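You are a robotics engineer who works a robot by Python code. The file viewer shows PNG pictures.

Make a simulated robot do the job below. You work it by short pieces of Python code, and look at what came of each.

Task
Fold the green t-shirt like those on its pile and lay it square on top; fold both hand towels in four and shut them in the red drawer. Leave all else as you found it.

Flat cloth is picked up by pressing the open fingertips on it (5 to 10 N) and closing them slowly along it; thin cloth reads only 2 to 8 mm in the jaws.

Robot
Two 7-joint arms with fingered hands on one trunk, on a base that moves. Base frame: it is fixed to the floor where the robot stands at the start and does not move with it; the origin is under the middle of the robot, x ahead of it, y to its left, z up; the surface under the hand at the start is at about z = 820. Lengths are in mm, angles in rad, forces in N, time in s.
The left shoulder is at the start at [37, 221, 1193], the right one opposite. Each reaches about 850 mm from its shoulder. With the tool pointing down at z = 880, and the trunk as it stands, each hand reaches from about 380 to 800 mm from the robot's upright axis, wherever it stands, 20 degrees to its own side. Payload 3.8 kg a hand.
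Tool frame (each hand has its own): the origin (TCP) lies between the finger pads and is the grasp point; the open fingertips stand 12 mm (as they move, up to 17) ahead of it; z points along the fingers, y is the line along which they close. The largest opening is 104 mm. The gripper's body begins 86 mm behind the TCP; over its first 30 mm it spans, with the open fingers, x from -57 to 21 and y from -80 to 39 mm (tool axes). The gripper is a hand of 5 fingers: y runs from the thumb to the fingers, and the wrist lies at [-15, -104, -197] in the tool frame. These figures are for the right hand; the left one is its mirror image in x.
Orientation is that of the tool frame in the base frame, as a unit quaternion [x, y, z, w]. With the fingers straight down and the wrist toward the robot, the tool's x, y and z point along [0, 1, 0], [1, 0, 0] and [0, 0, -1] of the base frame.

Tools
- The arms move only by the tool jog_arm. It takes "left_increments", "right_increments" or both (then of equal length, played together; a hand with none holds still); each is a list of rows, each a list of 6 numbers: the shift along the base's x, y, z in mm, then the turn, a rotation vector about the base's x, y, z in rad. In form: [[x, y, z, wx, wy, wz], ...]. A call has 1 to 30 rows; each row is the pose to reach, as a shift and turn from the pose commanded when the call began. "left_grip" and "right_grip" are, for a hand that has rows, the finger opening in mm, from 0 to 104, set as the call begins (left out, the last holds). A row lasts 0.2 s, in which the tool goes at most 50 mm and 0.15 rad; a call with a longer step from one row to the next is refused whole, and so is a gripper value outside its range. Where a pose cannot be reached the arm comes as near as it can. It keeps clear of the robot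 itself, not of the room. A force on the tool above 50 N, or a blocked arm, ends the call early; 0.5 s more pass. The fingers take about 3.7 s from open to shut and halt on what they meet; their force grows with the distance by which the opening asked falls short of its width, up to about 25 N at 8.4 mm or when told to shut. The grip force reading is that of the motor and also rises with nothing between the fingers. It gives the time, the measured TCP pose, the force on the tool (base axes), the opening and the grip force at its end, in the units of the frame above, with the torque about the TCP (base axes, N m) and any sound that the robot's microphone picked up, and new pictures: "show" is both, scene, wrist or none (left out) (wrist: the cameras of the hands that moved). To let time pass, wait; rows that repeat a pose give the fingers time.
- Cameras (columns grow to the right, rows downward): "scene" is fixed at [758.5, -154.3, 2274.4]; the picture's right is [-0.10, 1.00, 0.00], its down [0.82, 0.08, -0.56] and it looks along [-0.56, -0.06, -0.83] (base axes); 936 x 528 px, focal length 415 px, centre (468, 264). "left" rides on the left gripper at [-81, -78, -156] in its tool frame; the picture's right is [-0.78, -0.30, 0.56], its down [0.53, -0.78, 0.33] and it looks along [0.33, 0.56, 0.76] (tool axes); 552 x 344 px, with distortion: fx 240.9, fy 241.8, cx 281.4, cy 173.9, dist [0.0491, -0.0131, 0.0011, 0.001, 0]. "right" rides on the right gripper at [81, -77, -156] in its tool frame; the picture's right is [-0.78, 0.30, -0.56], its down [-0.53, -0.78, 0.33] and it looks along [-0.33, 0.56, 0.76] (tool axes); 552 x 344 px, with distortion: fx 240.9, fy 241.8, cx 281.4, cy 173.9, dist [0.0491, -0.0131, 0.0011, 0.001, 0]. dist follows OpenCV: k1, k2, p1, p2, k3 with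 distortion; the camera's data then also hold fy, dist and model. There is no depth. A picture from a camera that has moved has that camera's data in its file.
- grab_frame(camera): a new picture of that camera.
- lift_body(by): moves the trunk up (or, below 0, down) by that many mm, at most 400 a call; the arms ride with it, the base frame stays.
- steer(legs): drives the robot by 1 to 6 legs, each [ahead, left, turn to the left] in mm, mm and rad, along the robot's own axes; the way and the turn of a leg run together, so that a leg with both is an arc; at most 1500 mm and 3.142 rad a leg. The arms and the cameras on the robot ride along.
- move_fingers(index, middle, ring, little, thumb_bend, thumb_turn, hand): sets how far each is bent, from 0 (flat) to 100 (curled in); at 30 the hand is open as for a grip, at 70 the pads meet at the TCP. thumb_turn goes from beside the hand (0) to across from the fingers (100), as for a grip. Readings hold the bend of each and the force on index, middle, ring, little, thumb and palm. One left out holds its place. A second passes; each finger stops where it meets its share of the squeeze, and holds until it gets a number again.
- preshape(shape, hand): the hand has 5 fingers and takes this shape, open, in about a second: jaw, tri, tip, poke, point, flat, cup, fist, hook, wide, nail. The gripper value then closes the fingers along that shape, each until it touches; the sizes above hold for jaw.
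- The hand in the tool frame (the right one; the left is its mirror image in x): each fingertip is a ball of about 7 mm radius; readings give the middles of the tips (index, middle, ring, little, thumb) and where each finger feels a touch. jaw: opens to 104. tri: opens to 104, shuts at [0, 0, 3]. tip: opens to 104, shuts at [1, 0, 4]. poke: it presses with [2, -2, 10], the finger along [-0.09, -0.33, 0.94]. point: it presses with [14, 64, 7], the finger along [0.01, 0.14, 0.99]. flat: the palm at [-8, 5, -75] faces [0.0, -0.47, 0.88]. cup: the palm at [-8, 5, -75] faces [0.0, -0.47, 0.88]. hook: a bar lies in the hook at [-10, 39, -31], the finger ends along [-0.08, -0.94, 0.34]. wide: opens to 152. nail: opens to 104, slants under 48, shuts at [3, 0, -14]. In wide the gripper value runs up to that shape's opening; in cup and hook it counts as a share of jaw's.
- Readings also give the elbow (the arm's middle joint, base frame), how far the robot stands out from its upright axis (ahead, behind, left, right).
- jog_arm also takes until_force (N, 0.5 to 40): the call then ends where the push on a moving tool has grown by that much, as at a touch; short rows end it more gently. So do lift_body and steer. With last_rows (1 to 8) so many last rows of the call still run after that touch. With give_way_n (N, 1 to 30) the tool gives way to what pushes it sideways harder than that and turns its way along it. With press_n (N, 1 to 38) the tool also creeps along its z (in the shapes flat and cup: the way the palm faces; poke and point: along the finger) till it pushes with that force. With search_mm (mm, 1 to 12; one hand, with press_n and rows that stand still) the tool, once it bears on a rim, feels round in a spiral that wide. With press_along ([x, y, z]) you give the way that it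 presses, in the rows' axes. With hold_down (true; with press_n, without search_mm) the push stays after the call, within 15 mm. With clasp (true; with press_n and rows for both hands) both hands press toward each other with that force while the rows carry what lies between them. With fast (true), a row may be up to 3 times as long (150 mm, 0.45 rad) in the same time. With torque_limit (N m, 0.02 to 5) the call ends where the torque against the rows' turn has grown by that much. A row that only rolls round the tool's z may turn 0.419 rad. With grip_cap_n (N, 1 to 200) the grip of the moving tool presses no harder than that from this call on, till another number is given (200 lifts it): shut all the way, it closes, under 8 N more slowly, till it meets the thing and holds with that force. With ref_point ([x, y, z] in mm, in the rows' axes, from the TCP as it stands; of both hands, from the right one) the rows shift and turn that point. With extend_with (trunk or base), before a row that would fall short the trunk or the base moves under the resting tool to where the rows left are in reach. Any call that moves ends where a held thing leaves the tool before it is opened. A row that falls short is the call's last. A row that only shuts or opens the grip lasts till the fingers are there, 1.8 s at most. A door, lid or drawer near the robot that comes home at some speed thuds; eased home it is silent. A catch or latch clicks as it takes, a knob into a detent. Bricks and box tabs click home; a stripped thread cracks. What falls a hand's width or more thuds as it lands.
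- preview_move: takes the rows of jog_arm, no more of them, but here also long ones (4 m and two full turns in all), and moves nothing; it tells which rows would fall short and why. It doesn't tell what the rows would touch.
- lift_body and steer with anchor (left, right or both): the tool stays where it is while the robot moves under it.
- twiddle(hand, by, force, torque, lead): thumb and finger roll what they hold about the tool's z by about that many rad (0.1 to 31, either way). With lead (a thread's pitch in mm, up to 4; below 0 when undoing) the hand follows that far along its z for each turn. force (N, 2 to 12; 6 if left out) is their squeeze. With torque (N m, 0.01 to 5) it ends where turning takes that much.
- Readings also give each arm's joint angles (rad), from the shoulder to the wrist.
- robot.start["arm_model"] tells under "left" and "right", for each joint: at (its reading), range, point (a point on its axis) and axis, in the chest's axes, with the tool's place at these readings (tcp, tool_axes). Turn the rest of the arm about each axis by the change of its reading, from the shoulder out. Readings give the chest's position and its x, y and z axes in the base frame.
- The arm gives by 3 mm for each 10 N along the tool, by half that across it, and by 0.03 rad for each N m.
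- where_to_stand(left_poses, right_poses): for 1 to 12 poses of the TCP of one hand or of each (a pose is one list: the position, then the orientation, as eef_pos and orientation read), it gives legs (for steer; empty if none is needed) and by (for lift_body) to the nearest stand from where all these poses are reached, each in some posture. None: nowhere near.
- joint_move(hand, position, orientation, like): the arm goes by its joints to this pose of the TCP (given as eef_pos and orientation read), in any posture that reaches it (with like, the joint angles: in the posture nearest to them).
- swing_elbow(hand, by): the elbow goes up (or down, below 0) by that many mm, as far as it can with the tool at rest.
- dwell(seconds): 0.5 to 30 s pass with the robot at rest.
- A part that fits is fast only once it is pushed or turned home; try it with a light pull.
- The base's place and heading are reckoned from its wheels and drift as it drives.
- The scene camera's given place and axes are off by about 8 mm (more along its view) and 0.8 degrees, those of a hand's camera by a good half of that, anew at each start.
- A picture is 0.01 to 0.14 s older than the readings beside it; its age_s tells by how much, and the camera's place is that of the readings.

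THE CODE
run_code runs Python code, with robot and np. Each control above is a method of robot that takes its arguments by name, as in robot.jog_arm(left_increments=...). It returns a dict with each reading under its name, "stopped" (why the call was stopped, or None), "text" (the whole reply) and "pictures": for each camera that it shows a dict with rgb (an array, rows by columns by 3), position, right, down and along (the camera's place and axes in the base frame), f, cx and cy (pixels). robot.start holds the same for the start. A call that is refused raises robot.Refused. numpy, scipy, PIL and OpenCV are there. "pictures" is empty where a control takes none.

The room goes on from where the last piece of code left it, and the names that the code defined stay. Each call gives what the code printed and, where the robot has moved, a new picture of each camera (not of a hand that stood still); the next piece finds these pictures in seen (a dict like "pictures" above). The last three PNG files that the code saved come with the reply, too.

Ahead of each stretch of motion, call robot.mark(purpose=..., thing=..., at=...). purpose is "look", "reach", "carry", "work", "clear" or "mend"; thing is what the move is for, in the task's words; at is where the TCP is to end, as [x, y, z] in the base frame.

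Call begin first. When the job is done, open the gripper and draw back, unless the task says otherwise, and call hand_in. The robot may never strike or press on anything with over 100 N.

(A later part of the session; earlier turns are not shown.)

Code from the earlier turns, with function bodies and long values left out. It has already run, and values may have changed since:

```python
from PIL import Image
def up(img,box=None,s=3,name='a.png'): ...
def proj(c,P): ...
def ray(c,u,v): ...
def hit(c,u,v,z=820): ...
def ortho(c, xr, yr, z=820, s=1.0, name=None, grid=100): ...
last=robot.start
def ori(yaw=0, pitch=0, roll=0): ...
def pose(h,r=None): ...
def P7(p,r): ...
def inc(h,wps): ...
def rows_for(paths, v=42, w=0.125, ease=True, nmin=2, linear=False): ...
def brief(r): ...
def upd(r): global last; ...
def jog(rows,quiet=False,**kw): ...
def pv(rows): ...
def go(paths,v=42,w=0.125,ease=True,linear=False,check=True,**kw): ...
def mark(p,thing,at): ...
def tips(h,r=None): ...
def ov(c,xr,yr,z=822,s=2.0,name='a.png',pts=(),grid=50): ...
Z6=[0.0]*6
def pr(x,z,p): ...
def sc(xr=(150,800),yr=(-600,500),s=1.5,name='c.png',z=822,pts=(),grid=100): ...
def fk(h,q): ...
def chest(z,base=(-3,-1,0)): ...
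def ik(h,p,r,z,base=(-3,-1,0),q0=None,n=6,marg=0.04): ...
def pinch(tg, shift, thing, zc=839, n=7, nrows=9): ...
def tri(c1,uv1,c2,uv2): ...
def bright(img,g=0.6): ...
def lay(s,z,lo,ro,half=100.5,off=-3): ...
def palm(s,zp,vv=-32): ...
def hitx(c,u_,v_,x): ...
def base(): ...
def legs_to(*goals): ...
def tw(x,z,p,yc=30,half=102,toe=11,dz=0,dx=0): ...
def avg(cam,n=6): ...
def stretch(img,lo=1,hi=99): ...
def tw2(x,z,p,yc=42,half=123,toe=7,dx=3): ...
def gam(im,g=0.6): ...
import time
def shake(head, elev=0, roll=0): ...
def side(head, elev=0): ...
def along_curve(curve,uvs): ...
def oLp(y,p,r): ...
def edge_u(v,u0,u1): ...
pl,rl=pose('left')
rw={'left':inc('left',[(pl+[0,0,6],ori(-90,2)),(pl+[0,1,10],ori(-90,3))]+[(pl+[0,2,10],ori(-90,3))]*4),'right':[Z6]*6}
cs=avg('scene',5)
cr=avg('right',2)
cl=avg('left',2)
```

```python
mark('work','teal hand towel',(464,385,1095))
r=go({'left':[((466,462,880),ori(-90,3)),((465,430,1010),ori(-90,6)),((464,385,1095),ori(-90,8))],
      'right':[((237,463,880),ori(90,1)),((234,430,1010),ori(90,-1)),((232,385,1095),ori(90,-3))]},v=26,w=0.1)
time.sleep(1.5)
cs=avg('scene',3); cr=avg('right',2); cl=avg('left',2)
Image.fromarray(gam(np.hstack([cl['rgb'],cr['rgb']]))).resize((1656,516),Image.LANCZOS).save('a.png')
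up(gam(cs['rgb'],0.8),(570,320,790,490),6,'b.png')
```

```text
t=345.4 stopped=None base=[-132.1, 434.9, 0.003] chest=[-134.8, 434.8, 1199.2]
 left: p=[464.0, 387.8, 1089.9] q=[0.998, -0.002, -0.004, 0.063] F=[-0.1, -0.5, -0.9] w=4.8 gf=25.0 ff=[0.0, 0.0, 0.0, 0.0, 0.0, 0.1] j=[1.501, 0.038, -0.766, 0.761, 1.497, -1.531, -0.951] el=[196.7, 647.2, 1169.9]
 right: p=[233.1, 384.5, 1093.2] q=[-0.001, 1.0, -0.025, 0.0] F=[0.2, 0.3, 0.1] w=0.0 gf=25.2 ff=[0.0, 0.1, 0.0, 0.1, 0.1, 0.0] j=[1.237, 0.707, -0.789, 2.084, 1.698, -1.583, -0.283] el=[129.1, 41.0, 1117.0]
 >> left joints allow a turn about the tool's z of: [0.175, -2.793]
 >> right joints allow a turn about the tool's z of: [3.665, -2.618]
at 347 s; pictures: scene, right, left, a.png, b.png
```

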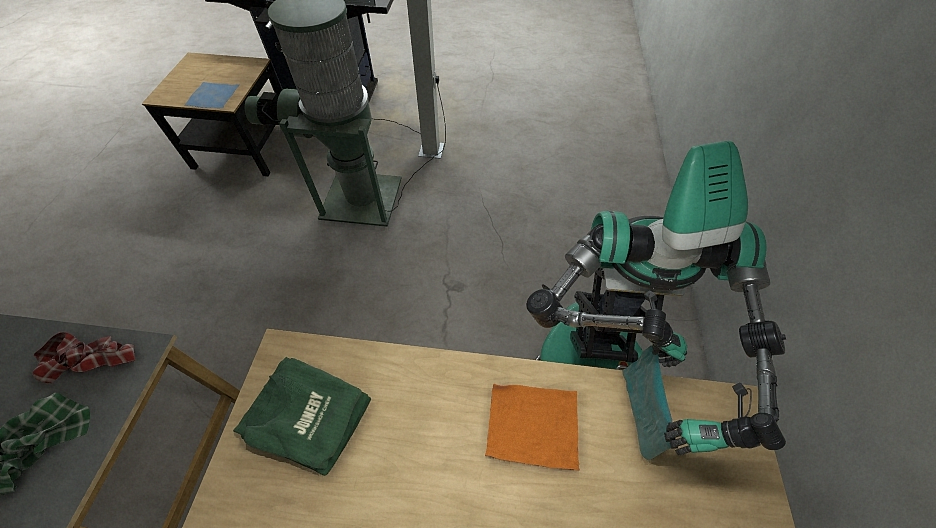

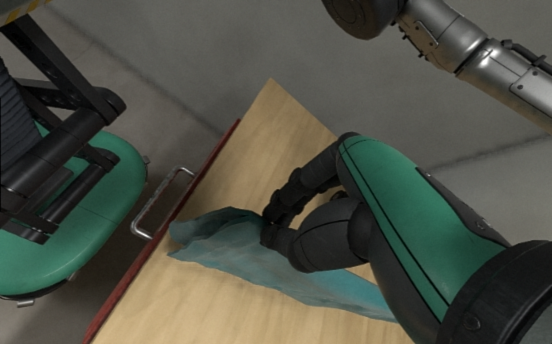

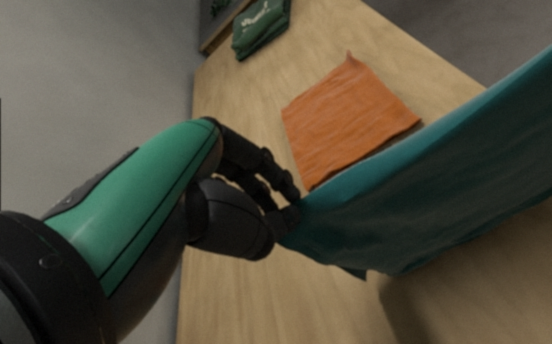

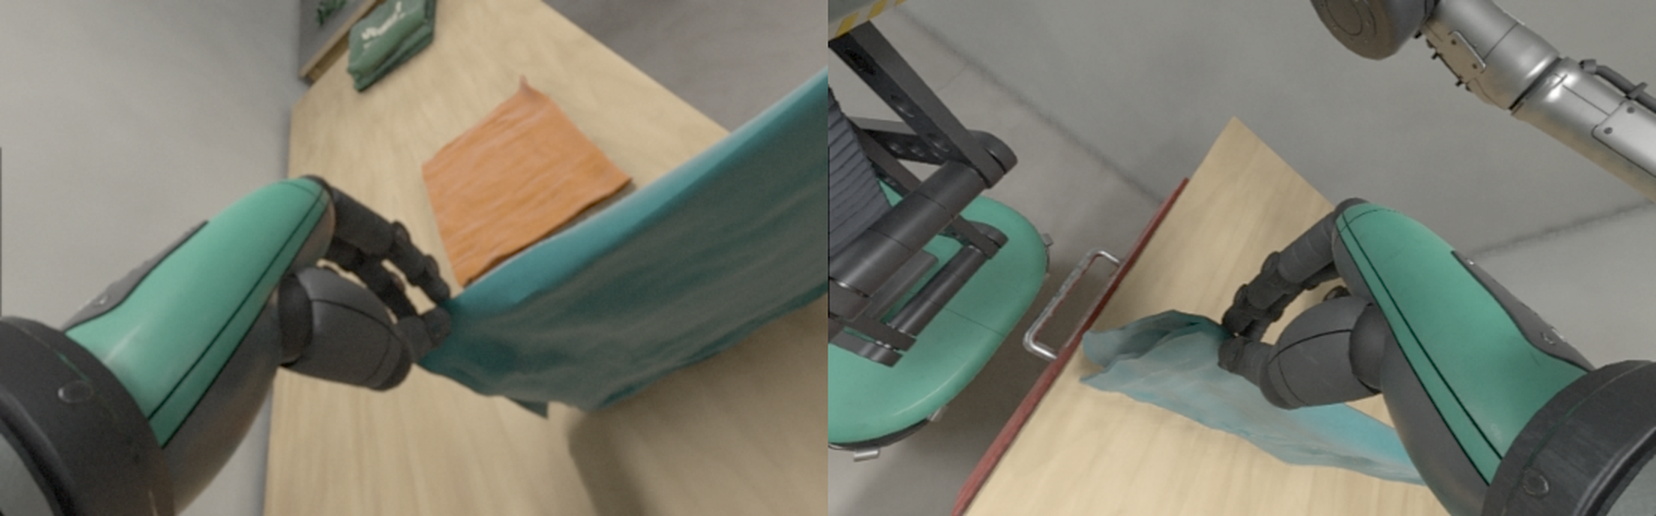

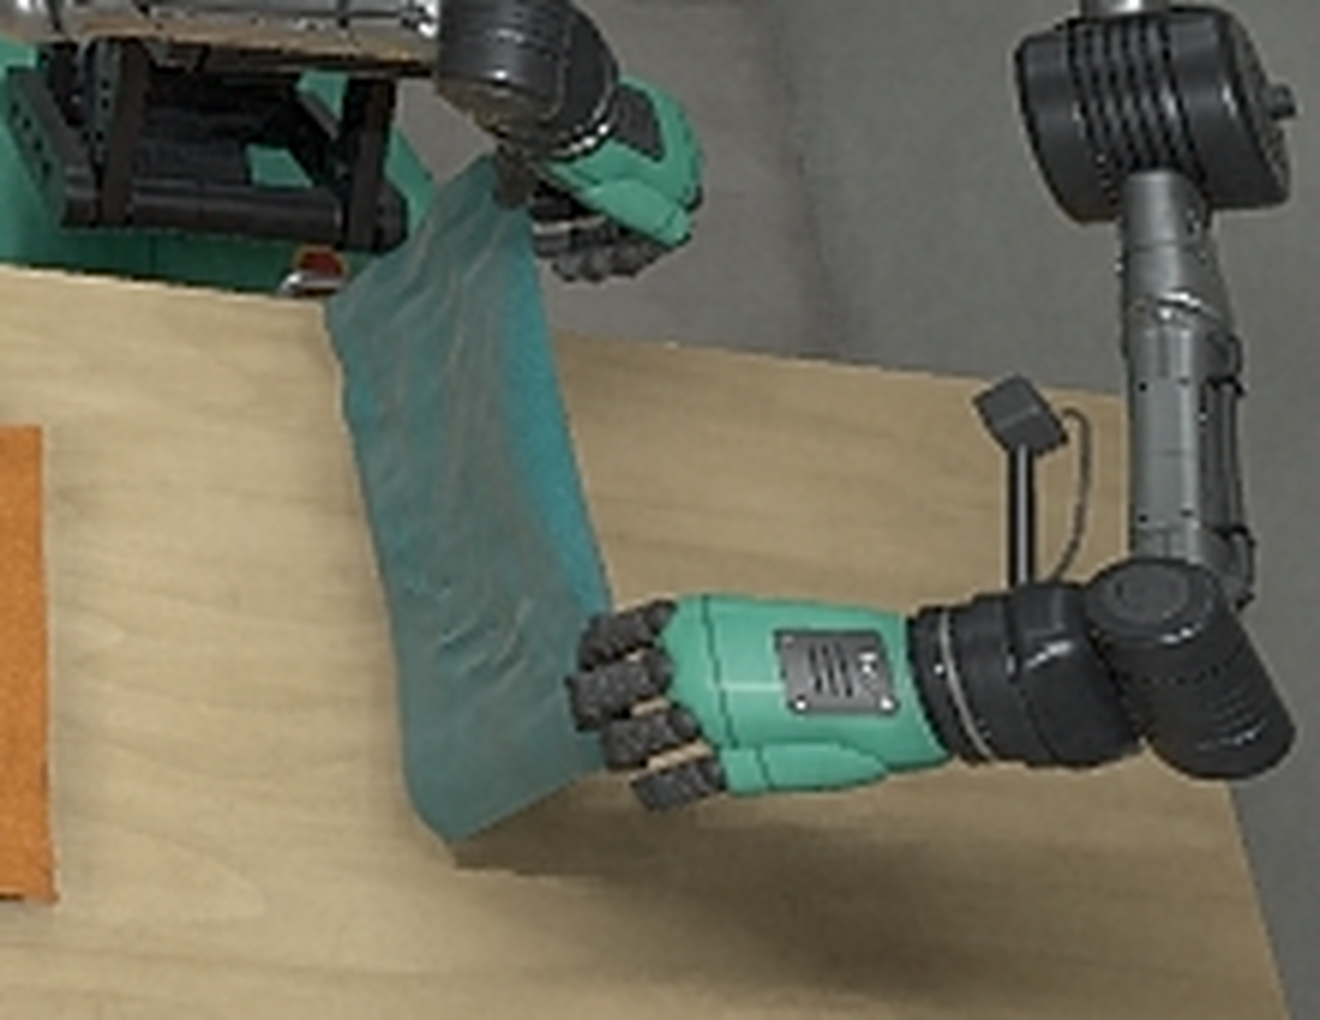

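```python
WL=[((464,400,1072),ori(-90,9)),((464,510,962),ori(-90,12)),((463,632,850),ori(-90,15))]
WR=[((233,399,1072),ori(90,-4)),((233,510,961),ori(90,-10)),((233,632,849),ori(90,-16))]
rows=rows_for({'left':WL,'right':WR},v=28,w=0.1)
rel=[[0,1,-3],[0,2,-4],[0,6,-4],[0,14,-3],[0,24,0],[0,30,14]]
r=pv({h:list(rows[h])+[list(np.array(rows[h][-1])+np.r_[d,0,0,0]) for d in rel] for h in rows})
```

```text
20 rows: every row is in reach
at 349 s; pictures: scene
```

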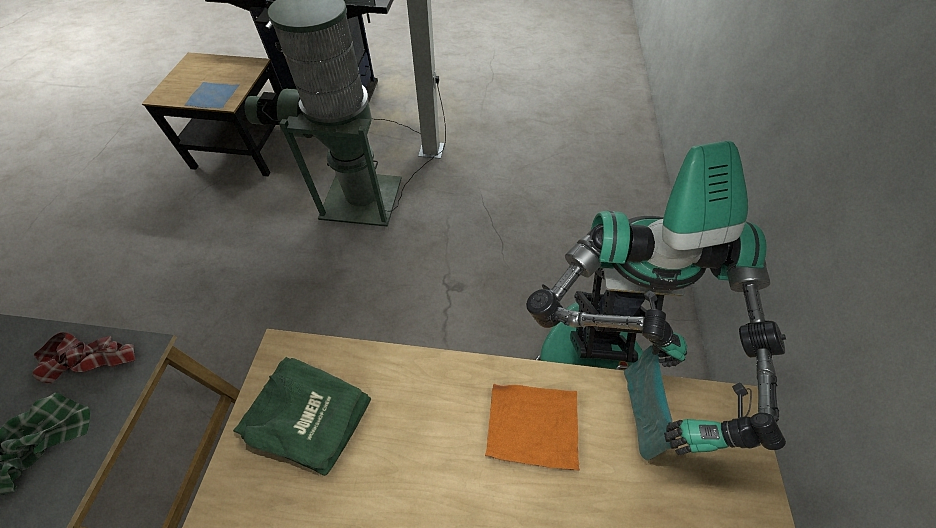

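```python
mark('work','teal hand towel',(463,632,850))
r=jog(rows)
cs=avg('scene',3); ov(cs,(150,620),(220,820),z=824,s=2.2,name='c.png',grid=50)
cr=avg('right',2); cl=avg('left',2)
Image.fromarray(gam(np.hstack([cl['rgb'],cr['rgb']]))).resize((1656,516),Image.LANCZOS).save('a.png')
```

```text
t=352.1 stopped=None base=[-132.0, 434.9, 0.003] chest=[-134.8, 434.7, 1198.8]
 left: p=[462.6, 631.6, 849.7] q=[0.991, 0.003, 0.003, 0.133] F=[0.0, -1.3, -1.0] w=5.2 gf=24.4 ff=[0.0, 0.1, 0.0, 0.0, 0.0, 0.0] j=[1.115, 0.384, -0.614, 0.543, 1.628, -1.532, -1.689] el=[153.1, 750.0, 1071.9]
 right: p=[232.8, 632.2, 849.6] q=[0.002, 0.99, -0.14, 0.001] F=[0.3, 0.4, 0.3] w=0.0 gf=24.9 ff=[0.0, 0.1, 0.0, 0.0, 0.1, 0.1] j=[1.201, -0.082, -1.456, 1.351, 1.148, -1.251, -0.18] el=[164.9, 267.9, 1069.0]
 >> left joints allow a turn about the tool's z of: [0.0, -3.316]
 >> right joints allow a turn about the tool's z of: [1.396, -0.698]
at 352 s; pictures: scene, right, left, c.png, a.png
```

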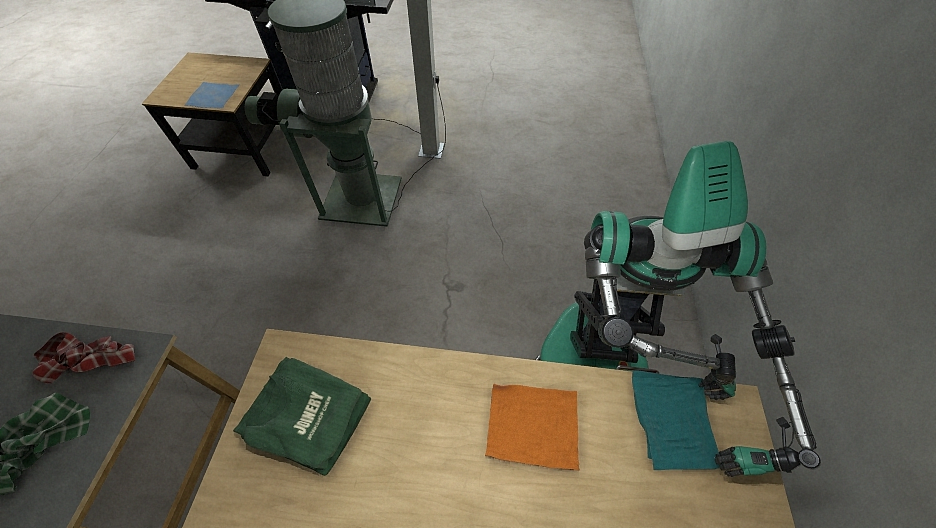

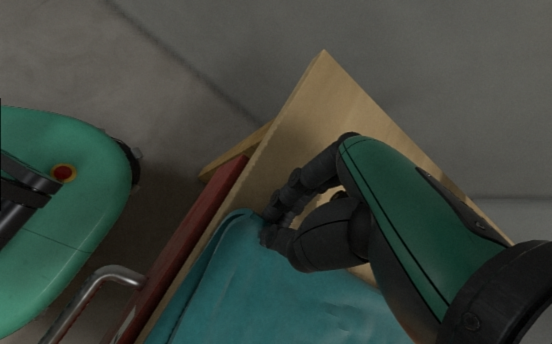

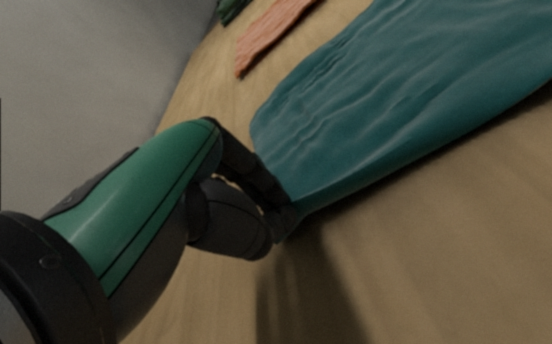

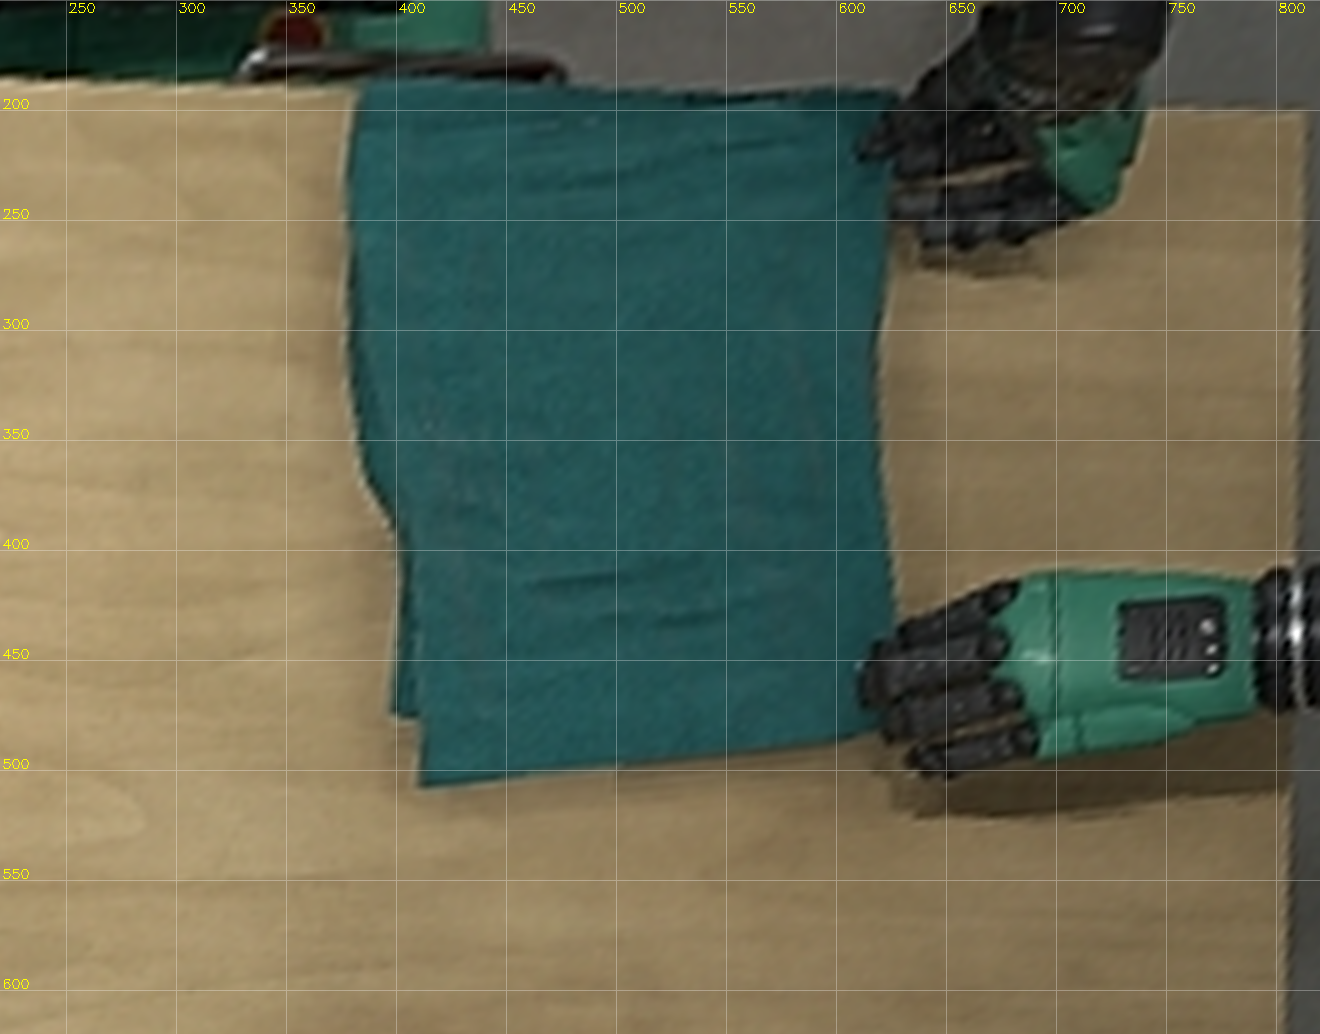

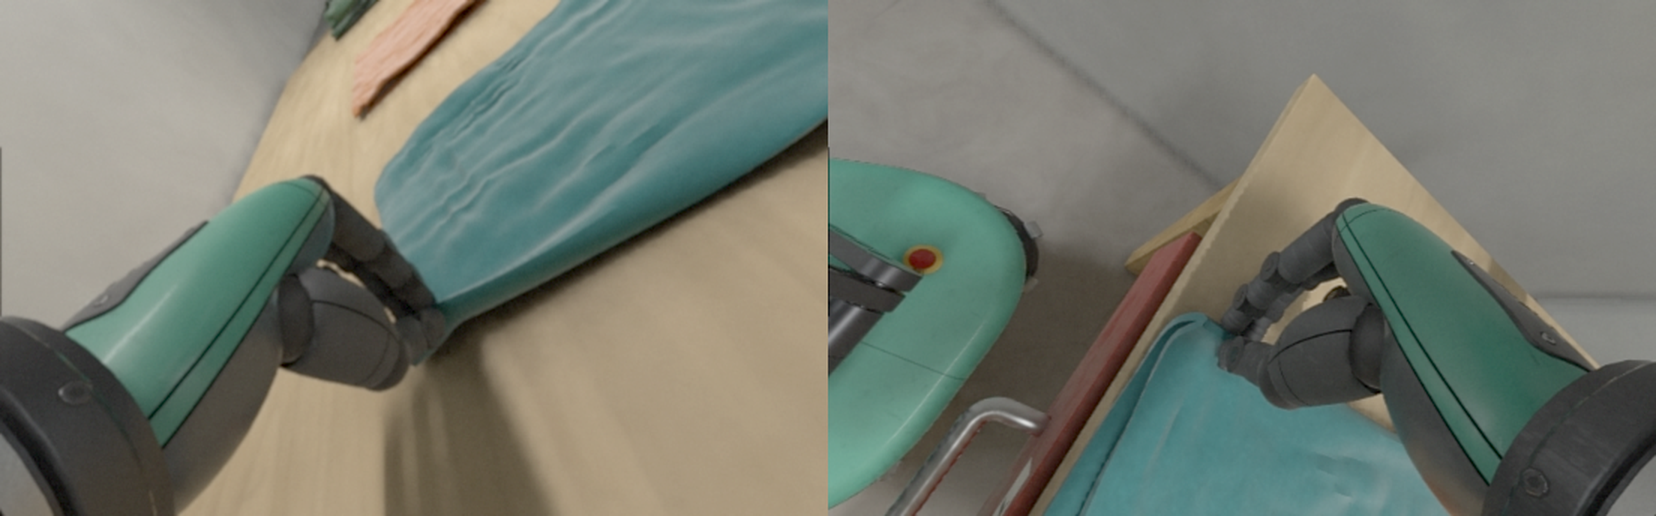

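```python
cs=avg('scene',12); cl=avg('left',8)
up(np.clip(cs['rgb'].astype(float)*1.7,0,255).astype(np.uint8),(620,365,730,480),9,'b.png')
up(np.clip(cl['rgb'].astype(float)*2.2,0,255).astype(np.uint8),(230,0,420,200),6,'a.png')
```

```text
at 352 s; pictures: b.png, a.png
```

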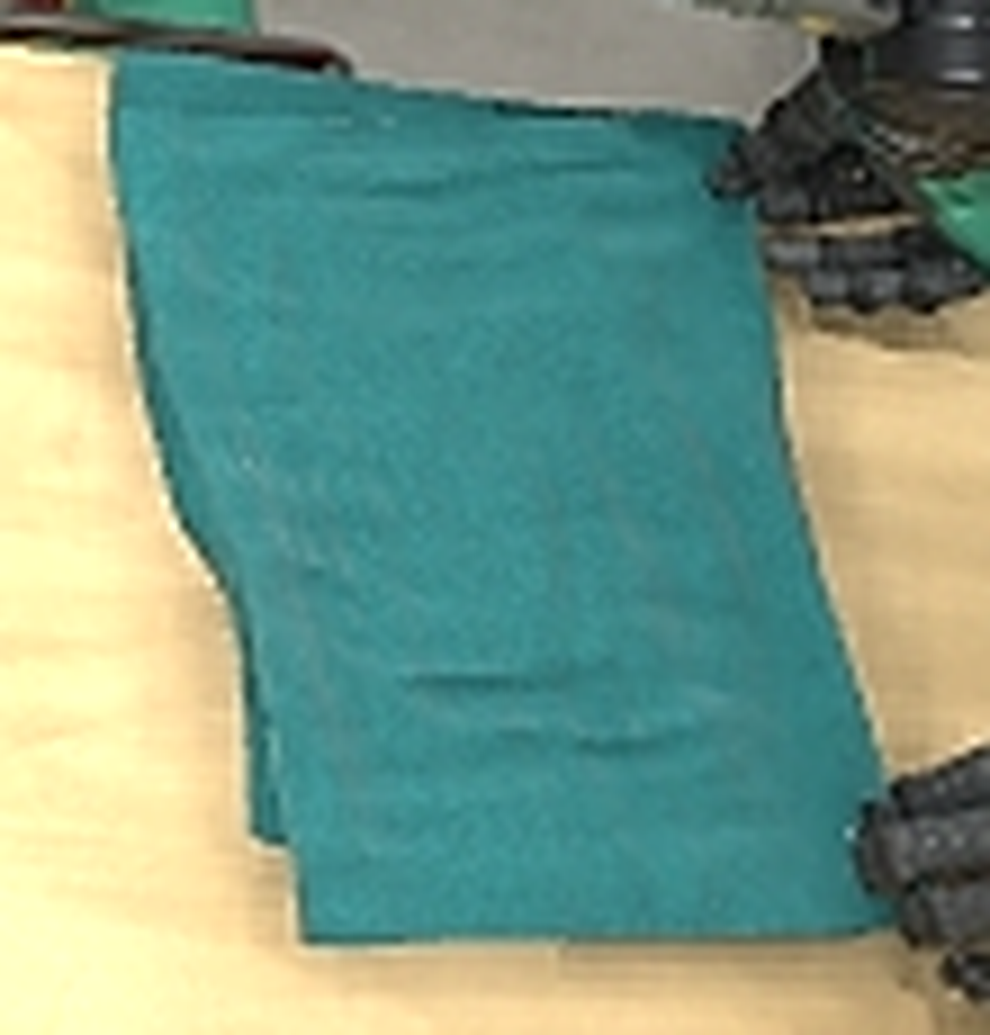

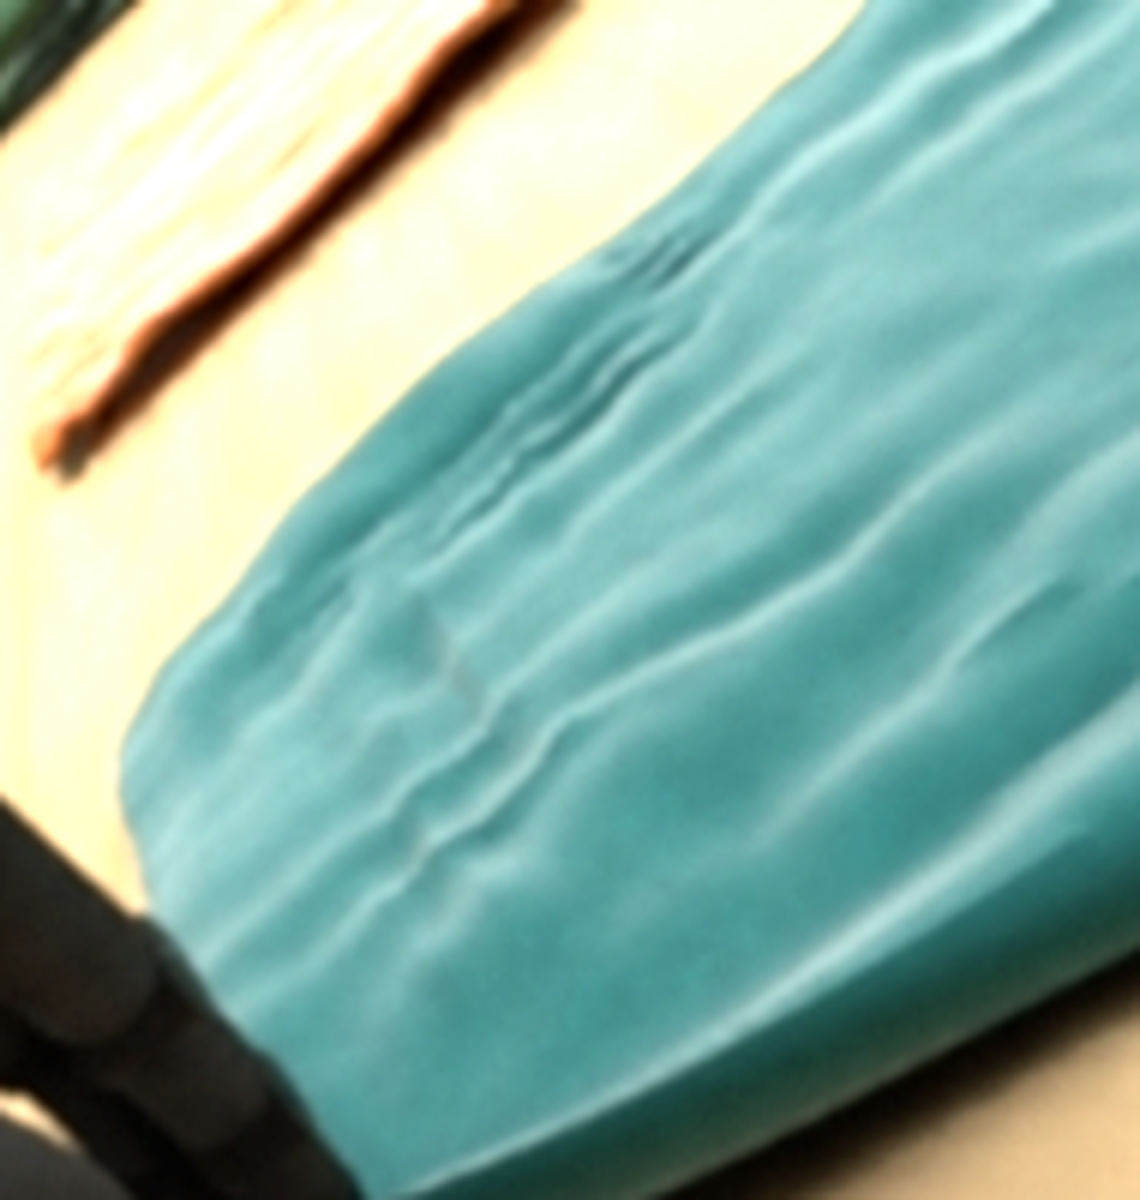

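```python
mark('mend','teal hand towel',(463,345,1125))
r=go({'left':[((463,540,985),ori(-90,14)),((463,430,1105),ori(-90,14)),((463,345,1128),ori(-90,14))],
      'right':[((231,540,985),ori(90,-10)),((230,430,1105),ori(90,-5)),((230,345,1128),ori(90,-4))]},v=28,w=0.1)
time.sleep(2)
```

```text
t=356.1 stopped=None base=[-132.0, 434.9, 0.003] chest=[-134.6, 434.9, 1198.5]
 left: p=[463.0, 344.7, 1127.6] q=[0.992, -0.002, -0.002, 0.123] F=[-0.4, -0.7, -1.3] w=5.2 gf=24.8 ff=[0.0, 0.0, 0.1, 0.0, 0.0, 0.1] j=[1.555, -0.047, -0.705, 0.672, 1.531, -1.478, -0.951] el=[195.9, 624.2, 1185.9]
 right: p=[230.1, 344.6, 1127.1] q=[0.001, 0.999, -0.038, -0.001] F=[0.6, 0.7, 0.4] w=0.0 gf=25.2 ff=[0.1, 0.1, 0.1, 0.0, 0.0, 0.1] j=[1.384, 0.846, -0.824, 2.072, 1.871, -1.59, -0.325] el=[112.2, 10.0, 1156.0]
 >> left joints allow a turn about the tool's z of: [0.0, -2.618]
 >> right joints allow a turn about the tool's z of: [3.84, -2.618]
at 356 s; pictures: scene, right, left
```

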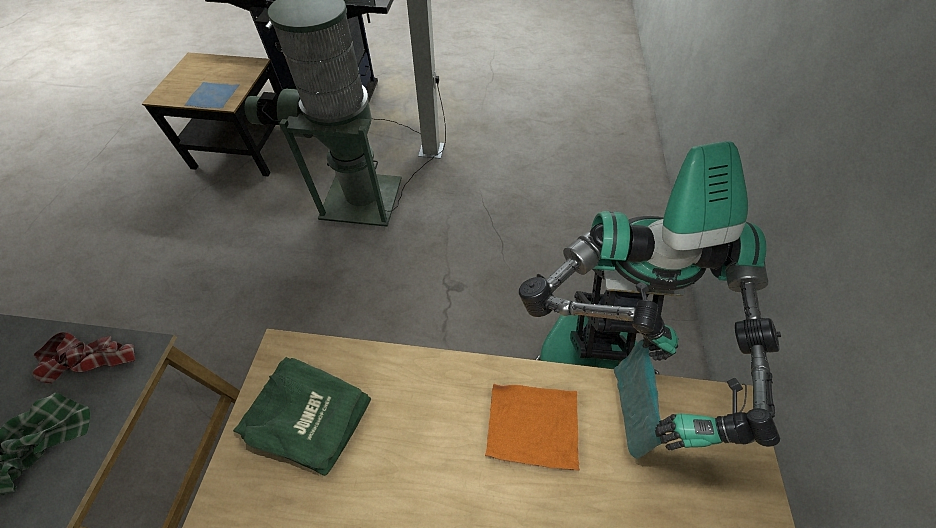

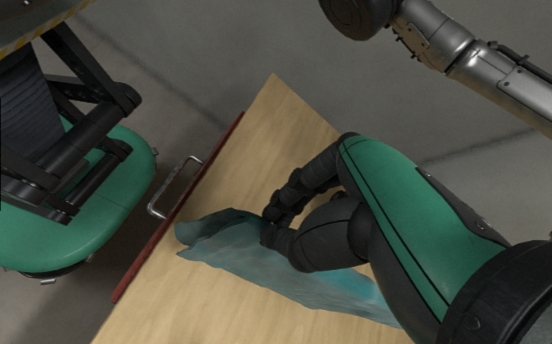

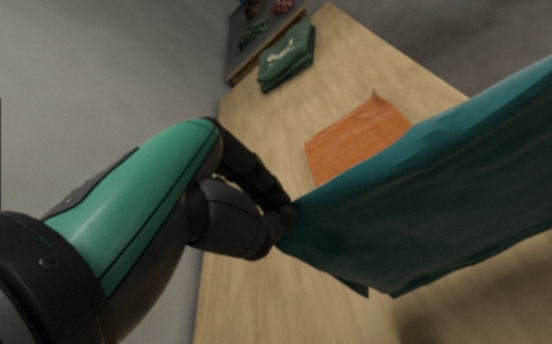

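```python
time.sleep(1.5)
cs=avg('scene',3); cr=avg('right',2); cl=avg('left',2)
Image.fromarray(gam(np.hstack([cl['rgb'],cr['rgb']]))).resize((1656,516),Image.LANCZOS).save('a.png')
up(gam(cs['rgb'],0.8),(590,325,720,480),7,'b.png')
```

```text
at 359 s; pictures: a.png, b.png
```

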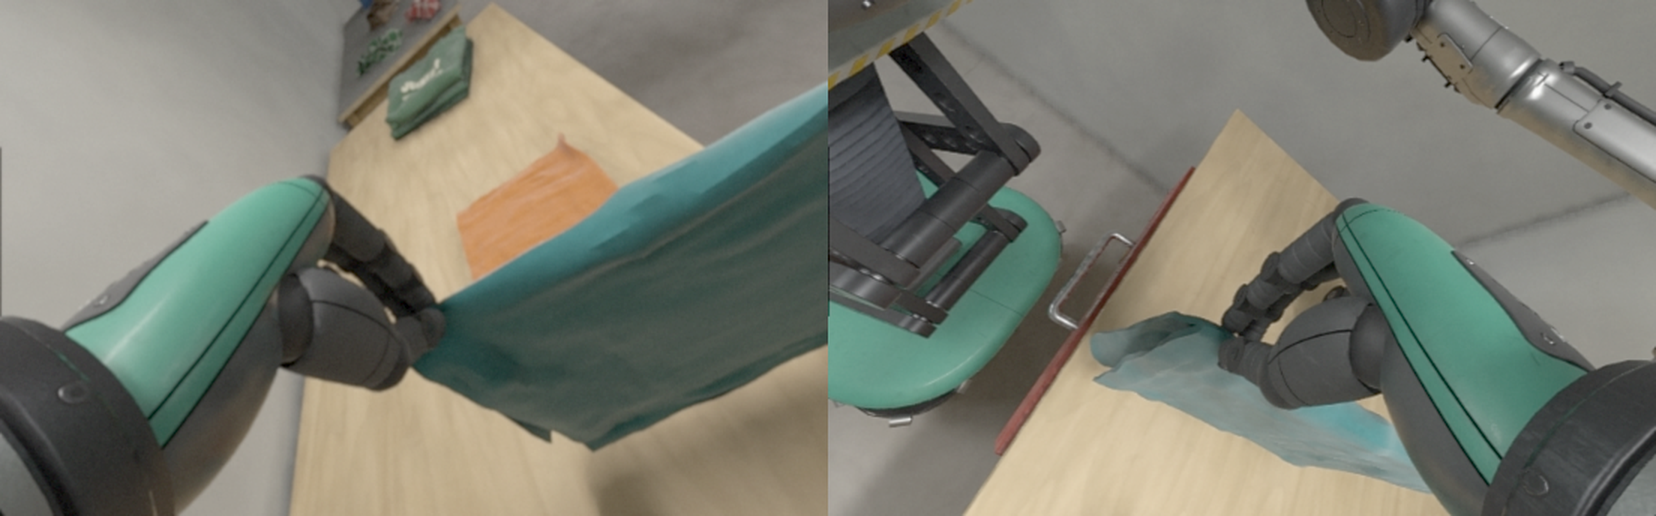

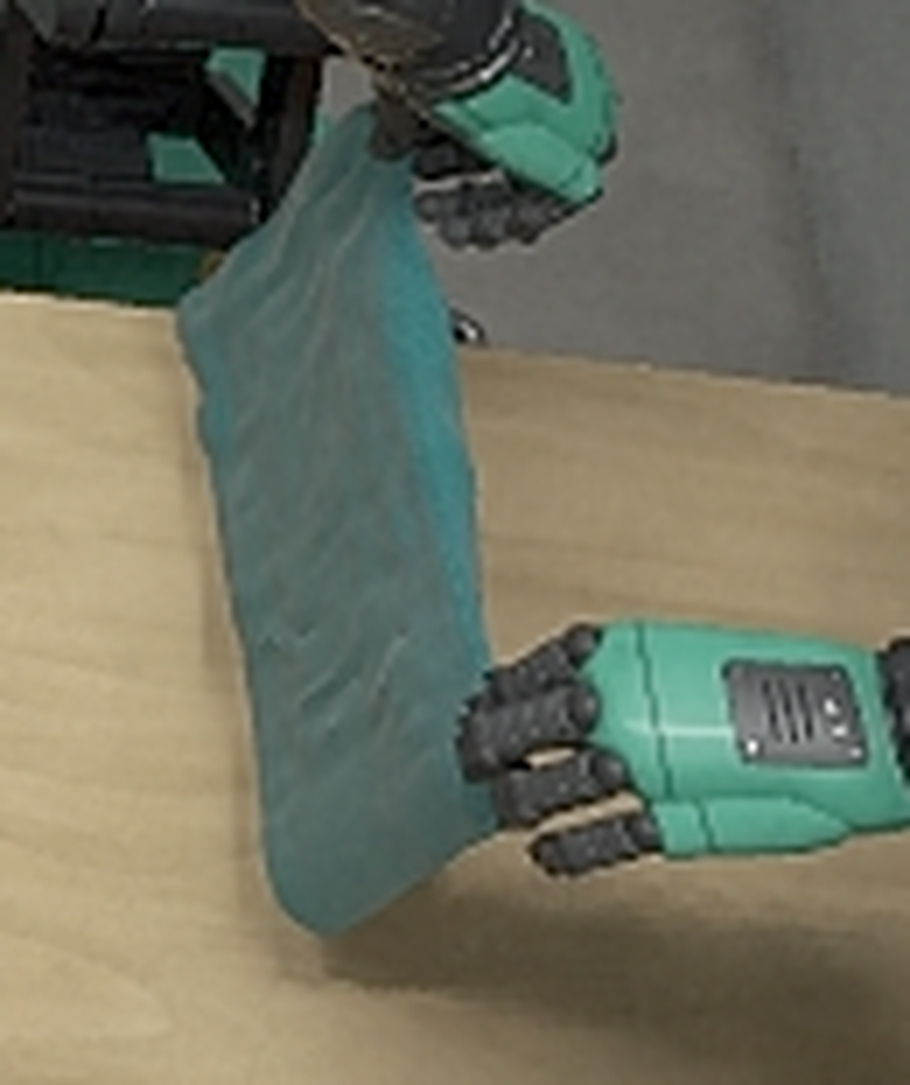

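```python
mark('work','teal hand towel',(463,640,850))
WL=[((463,342,1092),ori(-90,14)),((463,440,1052),ori(-90,14)),((463,545,950),ori(-90,14)),((462,642,850),ori(-90,14))]
WR=[((230,342,1092),ori(90,-4)),((230,440,1052),ori(90,-6)),((230,545,950),ori(90,-11)),((231,642,849),ori(90,-16))]
rows=rows_for({'left':WL,'right':WR},v=26,w=0.1)
r=pv({h:list(rows[h])+[list(np.array(rows[h][-1])+np.r_[d,0,0,0]) for d in rel] for h in rows})
if 'every row' in r['text']:
    r=jog(rows)
    cs=avg('scene',5); ov(cs,(150,620),(220,820),z=824,s=2.2,name='c.png',grid=50)
    cr=avg('right',2); cl=avg('left',2)
    Image.fromarray(gam(np.hstack([cl['rgb'],cr['rgb']]))).resize((1656,516),Image.LANCZOS).save('a.png')
```

```text
25 rows: every row is in reach
t=362.8 stopped=None base=[-132.0, 434.9, 0.003] chest=[-134.6, 435.2, 1199.0]
 left: p=[462.6, 641.8, 850.5] q=[0.993, -0.001, -0.001, 0.121] F=[-0.1, -1.0, -1.0] w=5.2 gf=25.4 ff=[0.0, 0.1, 0.0, 0.0, 0.1, 0.1] j=[1.147, 0.387, -0.651, 0.503, 1.634, -1.545, -1.705] el=[157.0, 750.2, 1079.0]
 right: p=[230.3, 642.9, 849.3] q=[-0.003, 0.99, -0.138, -0.003] F=[0.4, 0.2, 0.5] w=0.0 gf=25.0 ff=[0.0, 0.1, 0.0, 0.0, 0.1, 0.0] j=[1.272, -0.112, -1.534, 1.311, 1.241, -1.185, -0.168] el=[171.0, 276.0, 1086.9]
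 >> left joints allow a turn about the tool's z of: [0.0, -3.142]
 >> right joints allow a turn about the tool's z of: [1.222, -0.698]
at 363 s; pictures: scene, right, left, c.png, a.png
```

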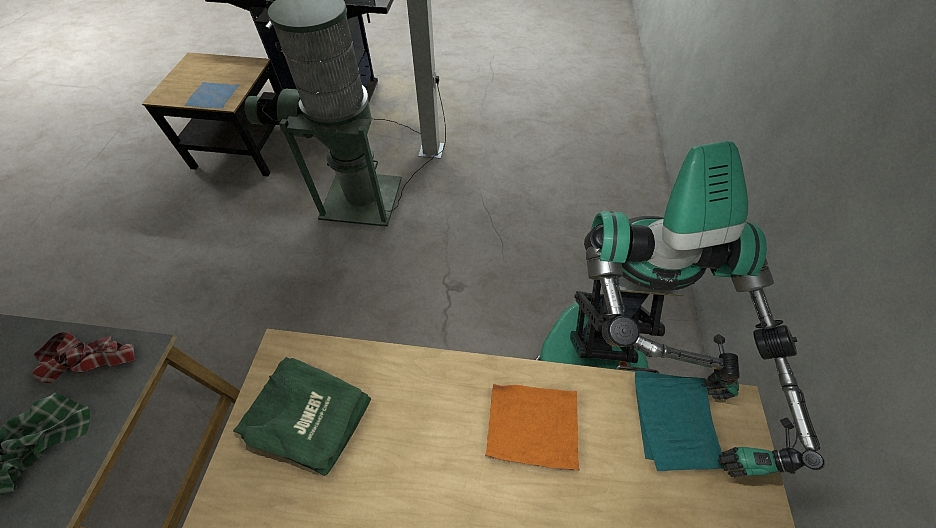

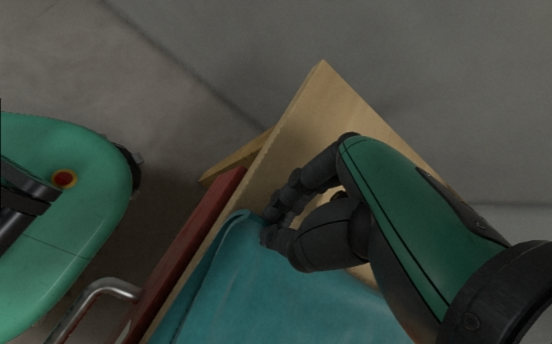

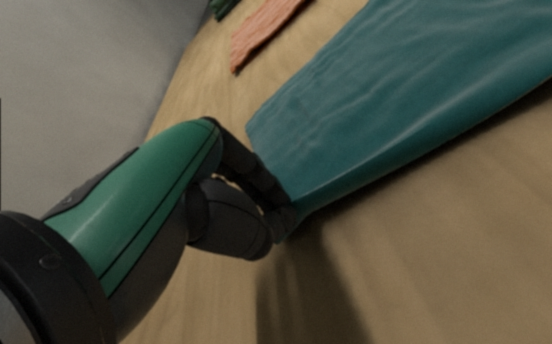

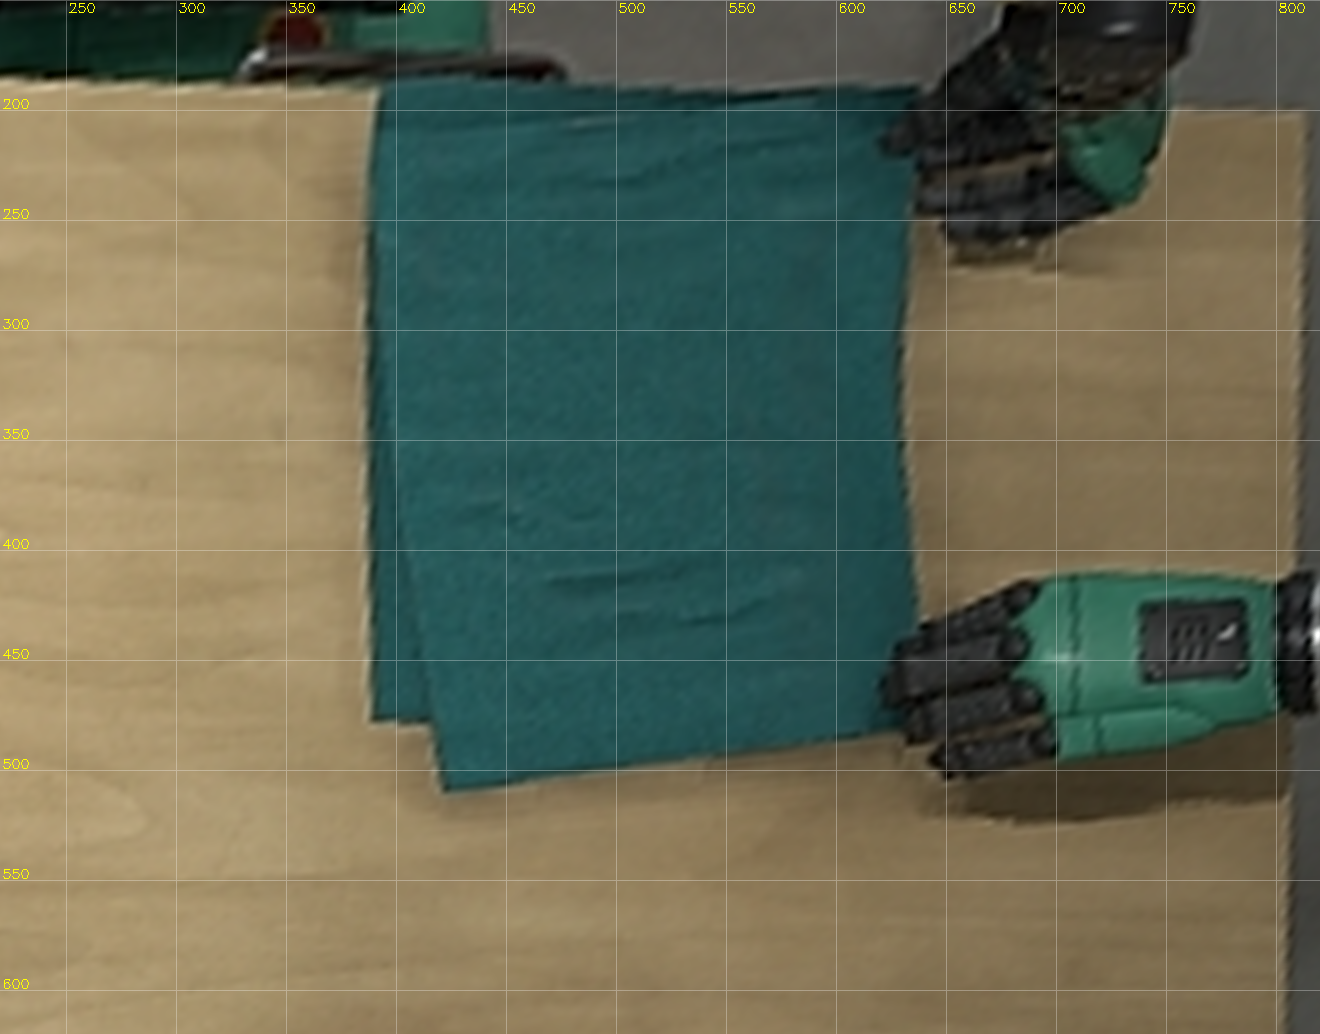

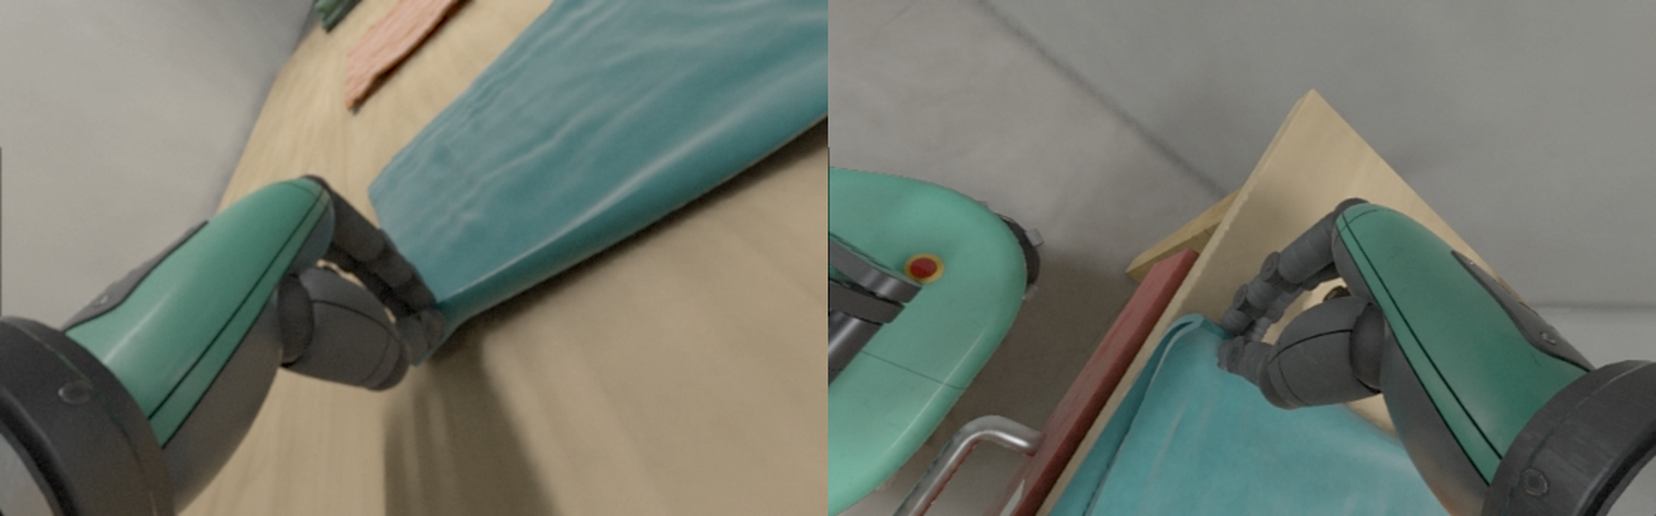

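```python
pl,rl=pose('left')
mark('mend','teal hand towel',(499,468,850))
rw=inc('left',[(pl+d,rl) for d in ([0,1,-3],[0,2,-4],[0,6,-4],[0,12,0],[1,14,14])]+[((466,645,880),ori(-87,12)),((474,610,888),ori(-83,10)),((484,565,888),ori(-79,7)),((493,520,880),ori(-75,5)),((498,485,866),ori(-73,3)),((499,469,852),ori(-72,3))])
r=pv({'left':rw})
r=jog({'left':rw},left_grip=33)
cs=avg('scene',5); ov(cs,(150,620),(300,800),z=824,s=2.2,name='c.png',grid=50)
cl=avg('left',3); print(tips('left').round(1))
im=ov(cl,(420,560),(370,580),z=824,s=5,name=None,grid=20,pts=[t[:2] for t in tips('left')]); Image.fromarray(gam(im)).save('b.png'); up(gam(cl['rgb']),None,2.5,'a.png')
```

```text
11 rows: every row is in reach
t=365.5 stopped=None base=[-132.0, 434.9, 0.003] chest=[-135.1, 435.0, 1199.1]
 left: p=[498.9, 469.4, 851.4] q=[0.987, 0.158, 0.004, 0.024] F=[-0.3, -0.2, -0.1] w=34.0 gf=0.0 ff=[0.0, 0.1, 0.0, 0.1, 0.0, 0.0] j=[1.129, 0.176, -0.826, 0.766, 1.332, -1.143, -0.995] el=[165.0, 686.1, 1065.0]
 right: p=[230.7, 642.5, 849.5] q=[-0.002, 0.99, -0.138, -0.002] F=[0.4, 0.2, 0.4] w=0.0 gf=25.1 ff=[0.1, 0.0, 0.0, 0.0, 0.0, 0.0] j=[1.271, -0.11, -1.532, 1.311, 1.239, -1.182, -0.168] el=[170.1, 276.0, 1086.9]
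 >> left joints allow a turn about the tool's z of: [0.0, -0.524]
[[500.8 444.7 849.4]
 [517.  450.  848.5]
 [532.9 455.4 853.2]
 [547.4 459.3 864.2]
 [491.4 492.8 846.9]]
at 365 s; pictures: scene, left, c.png, b.png, a.png
```

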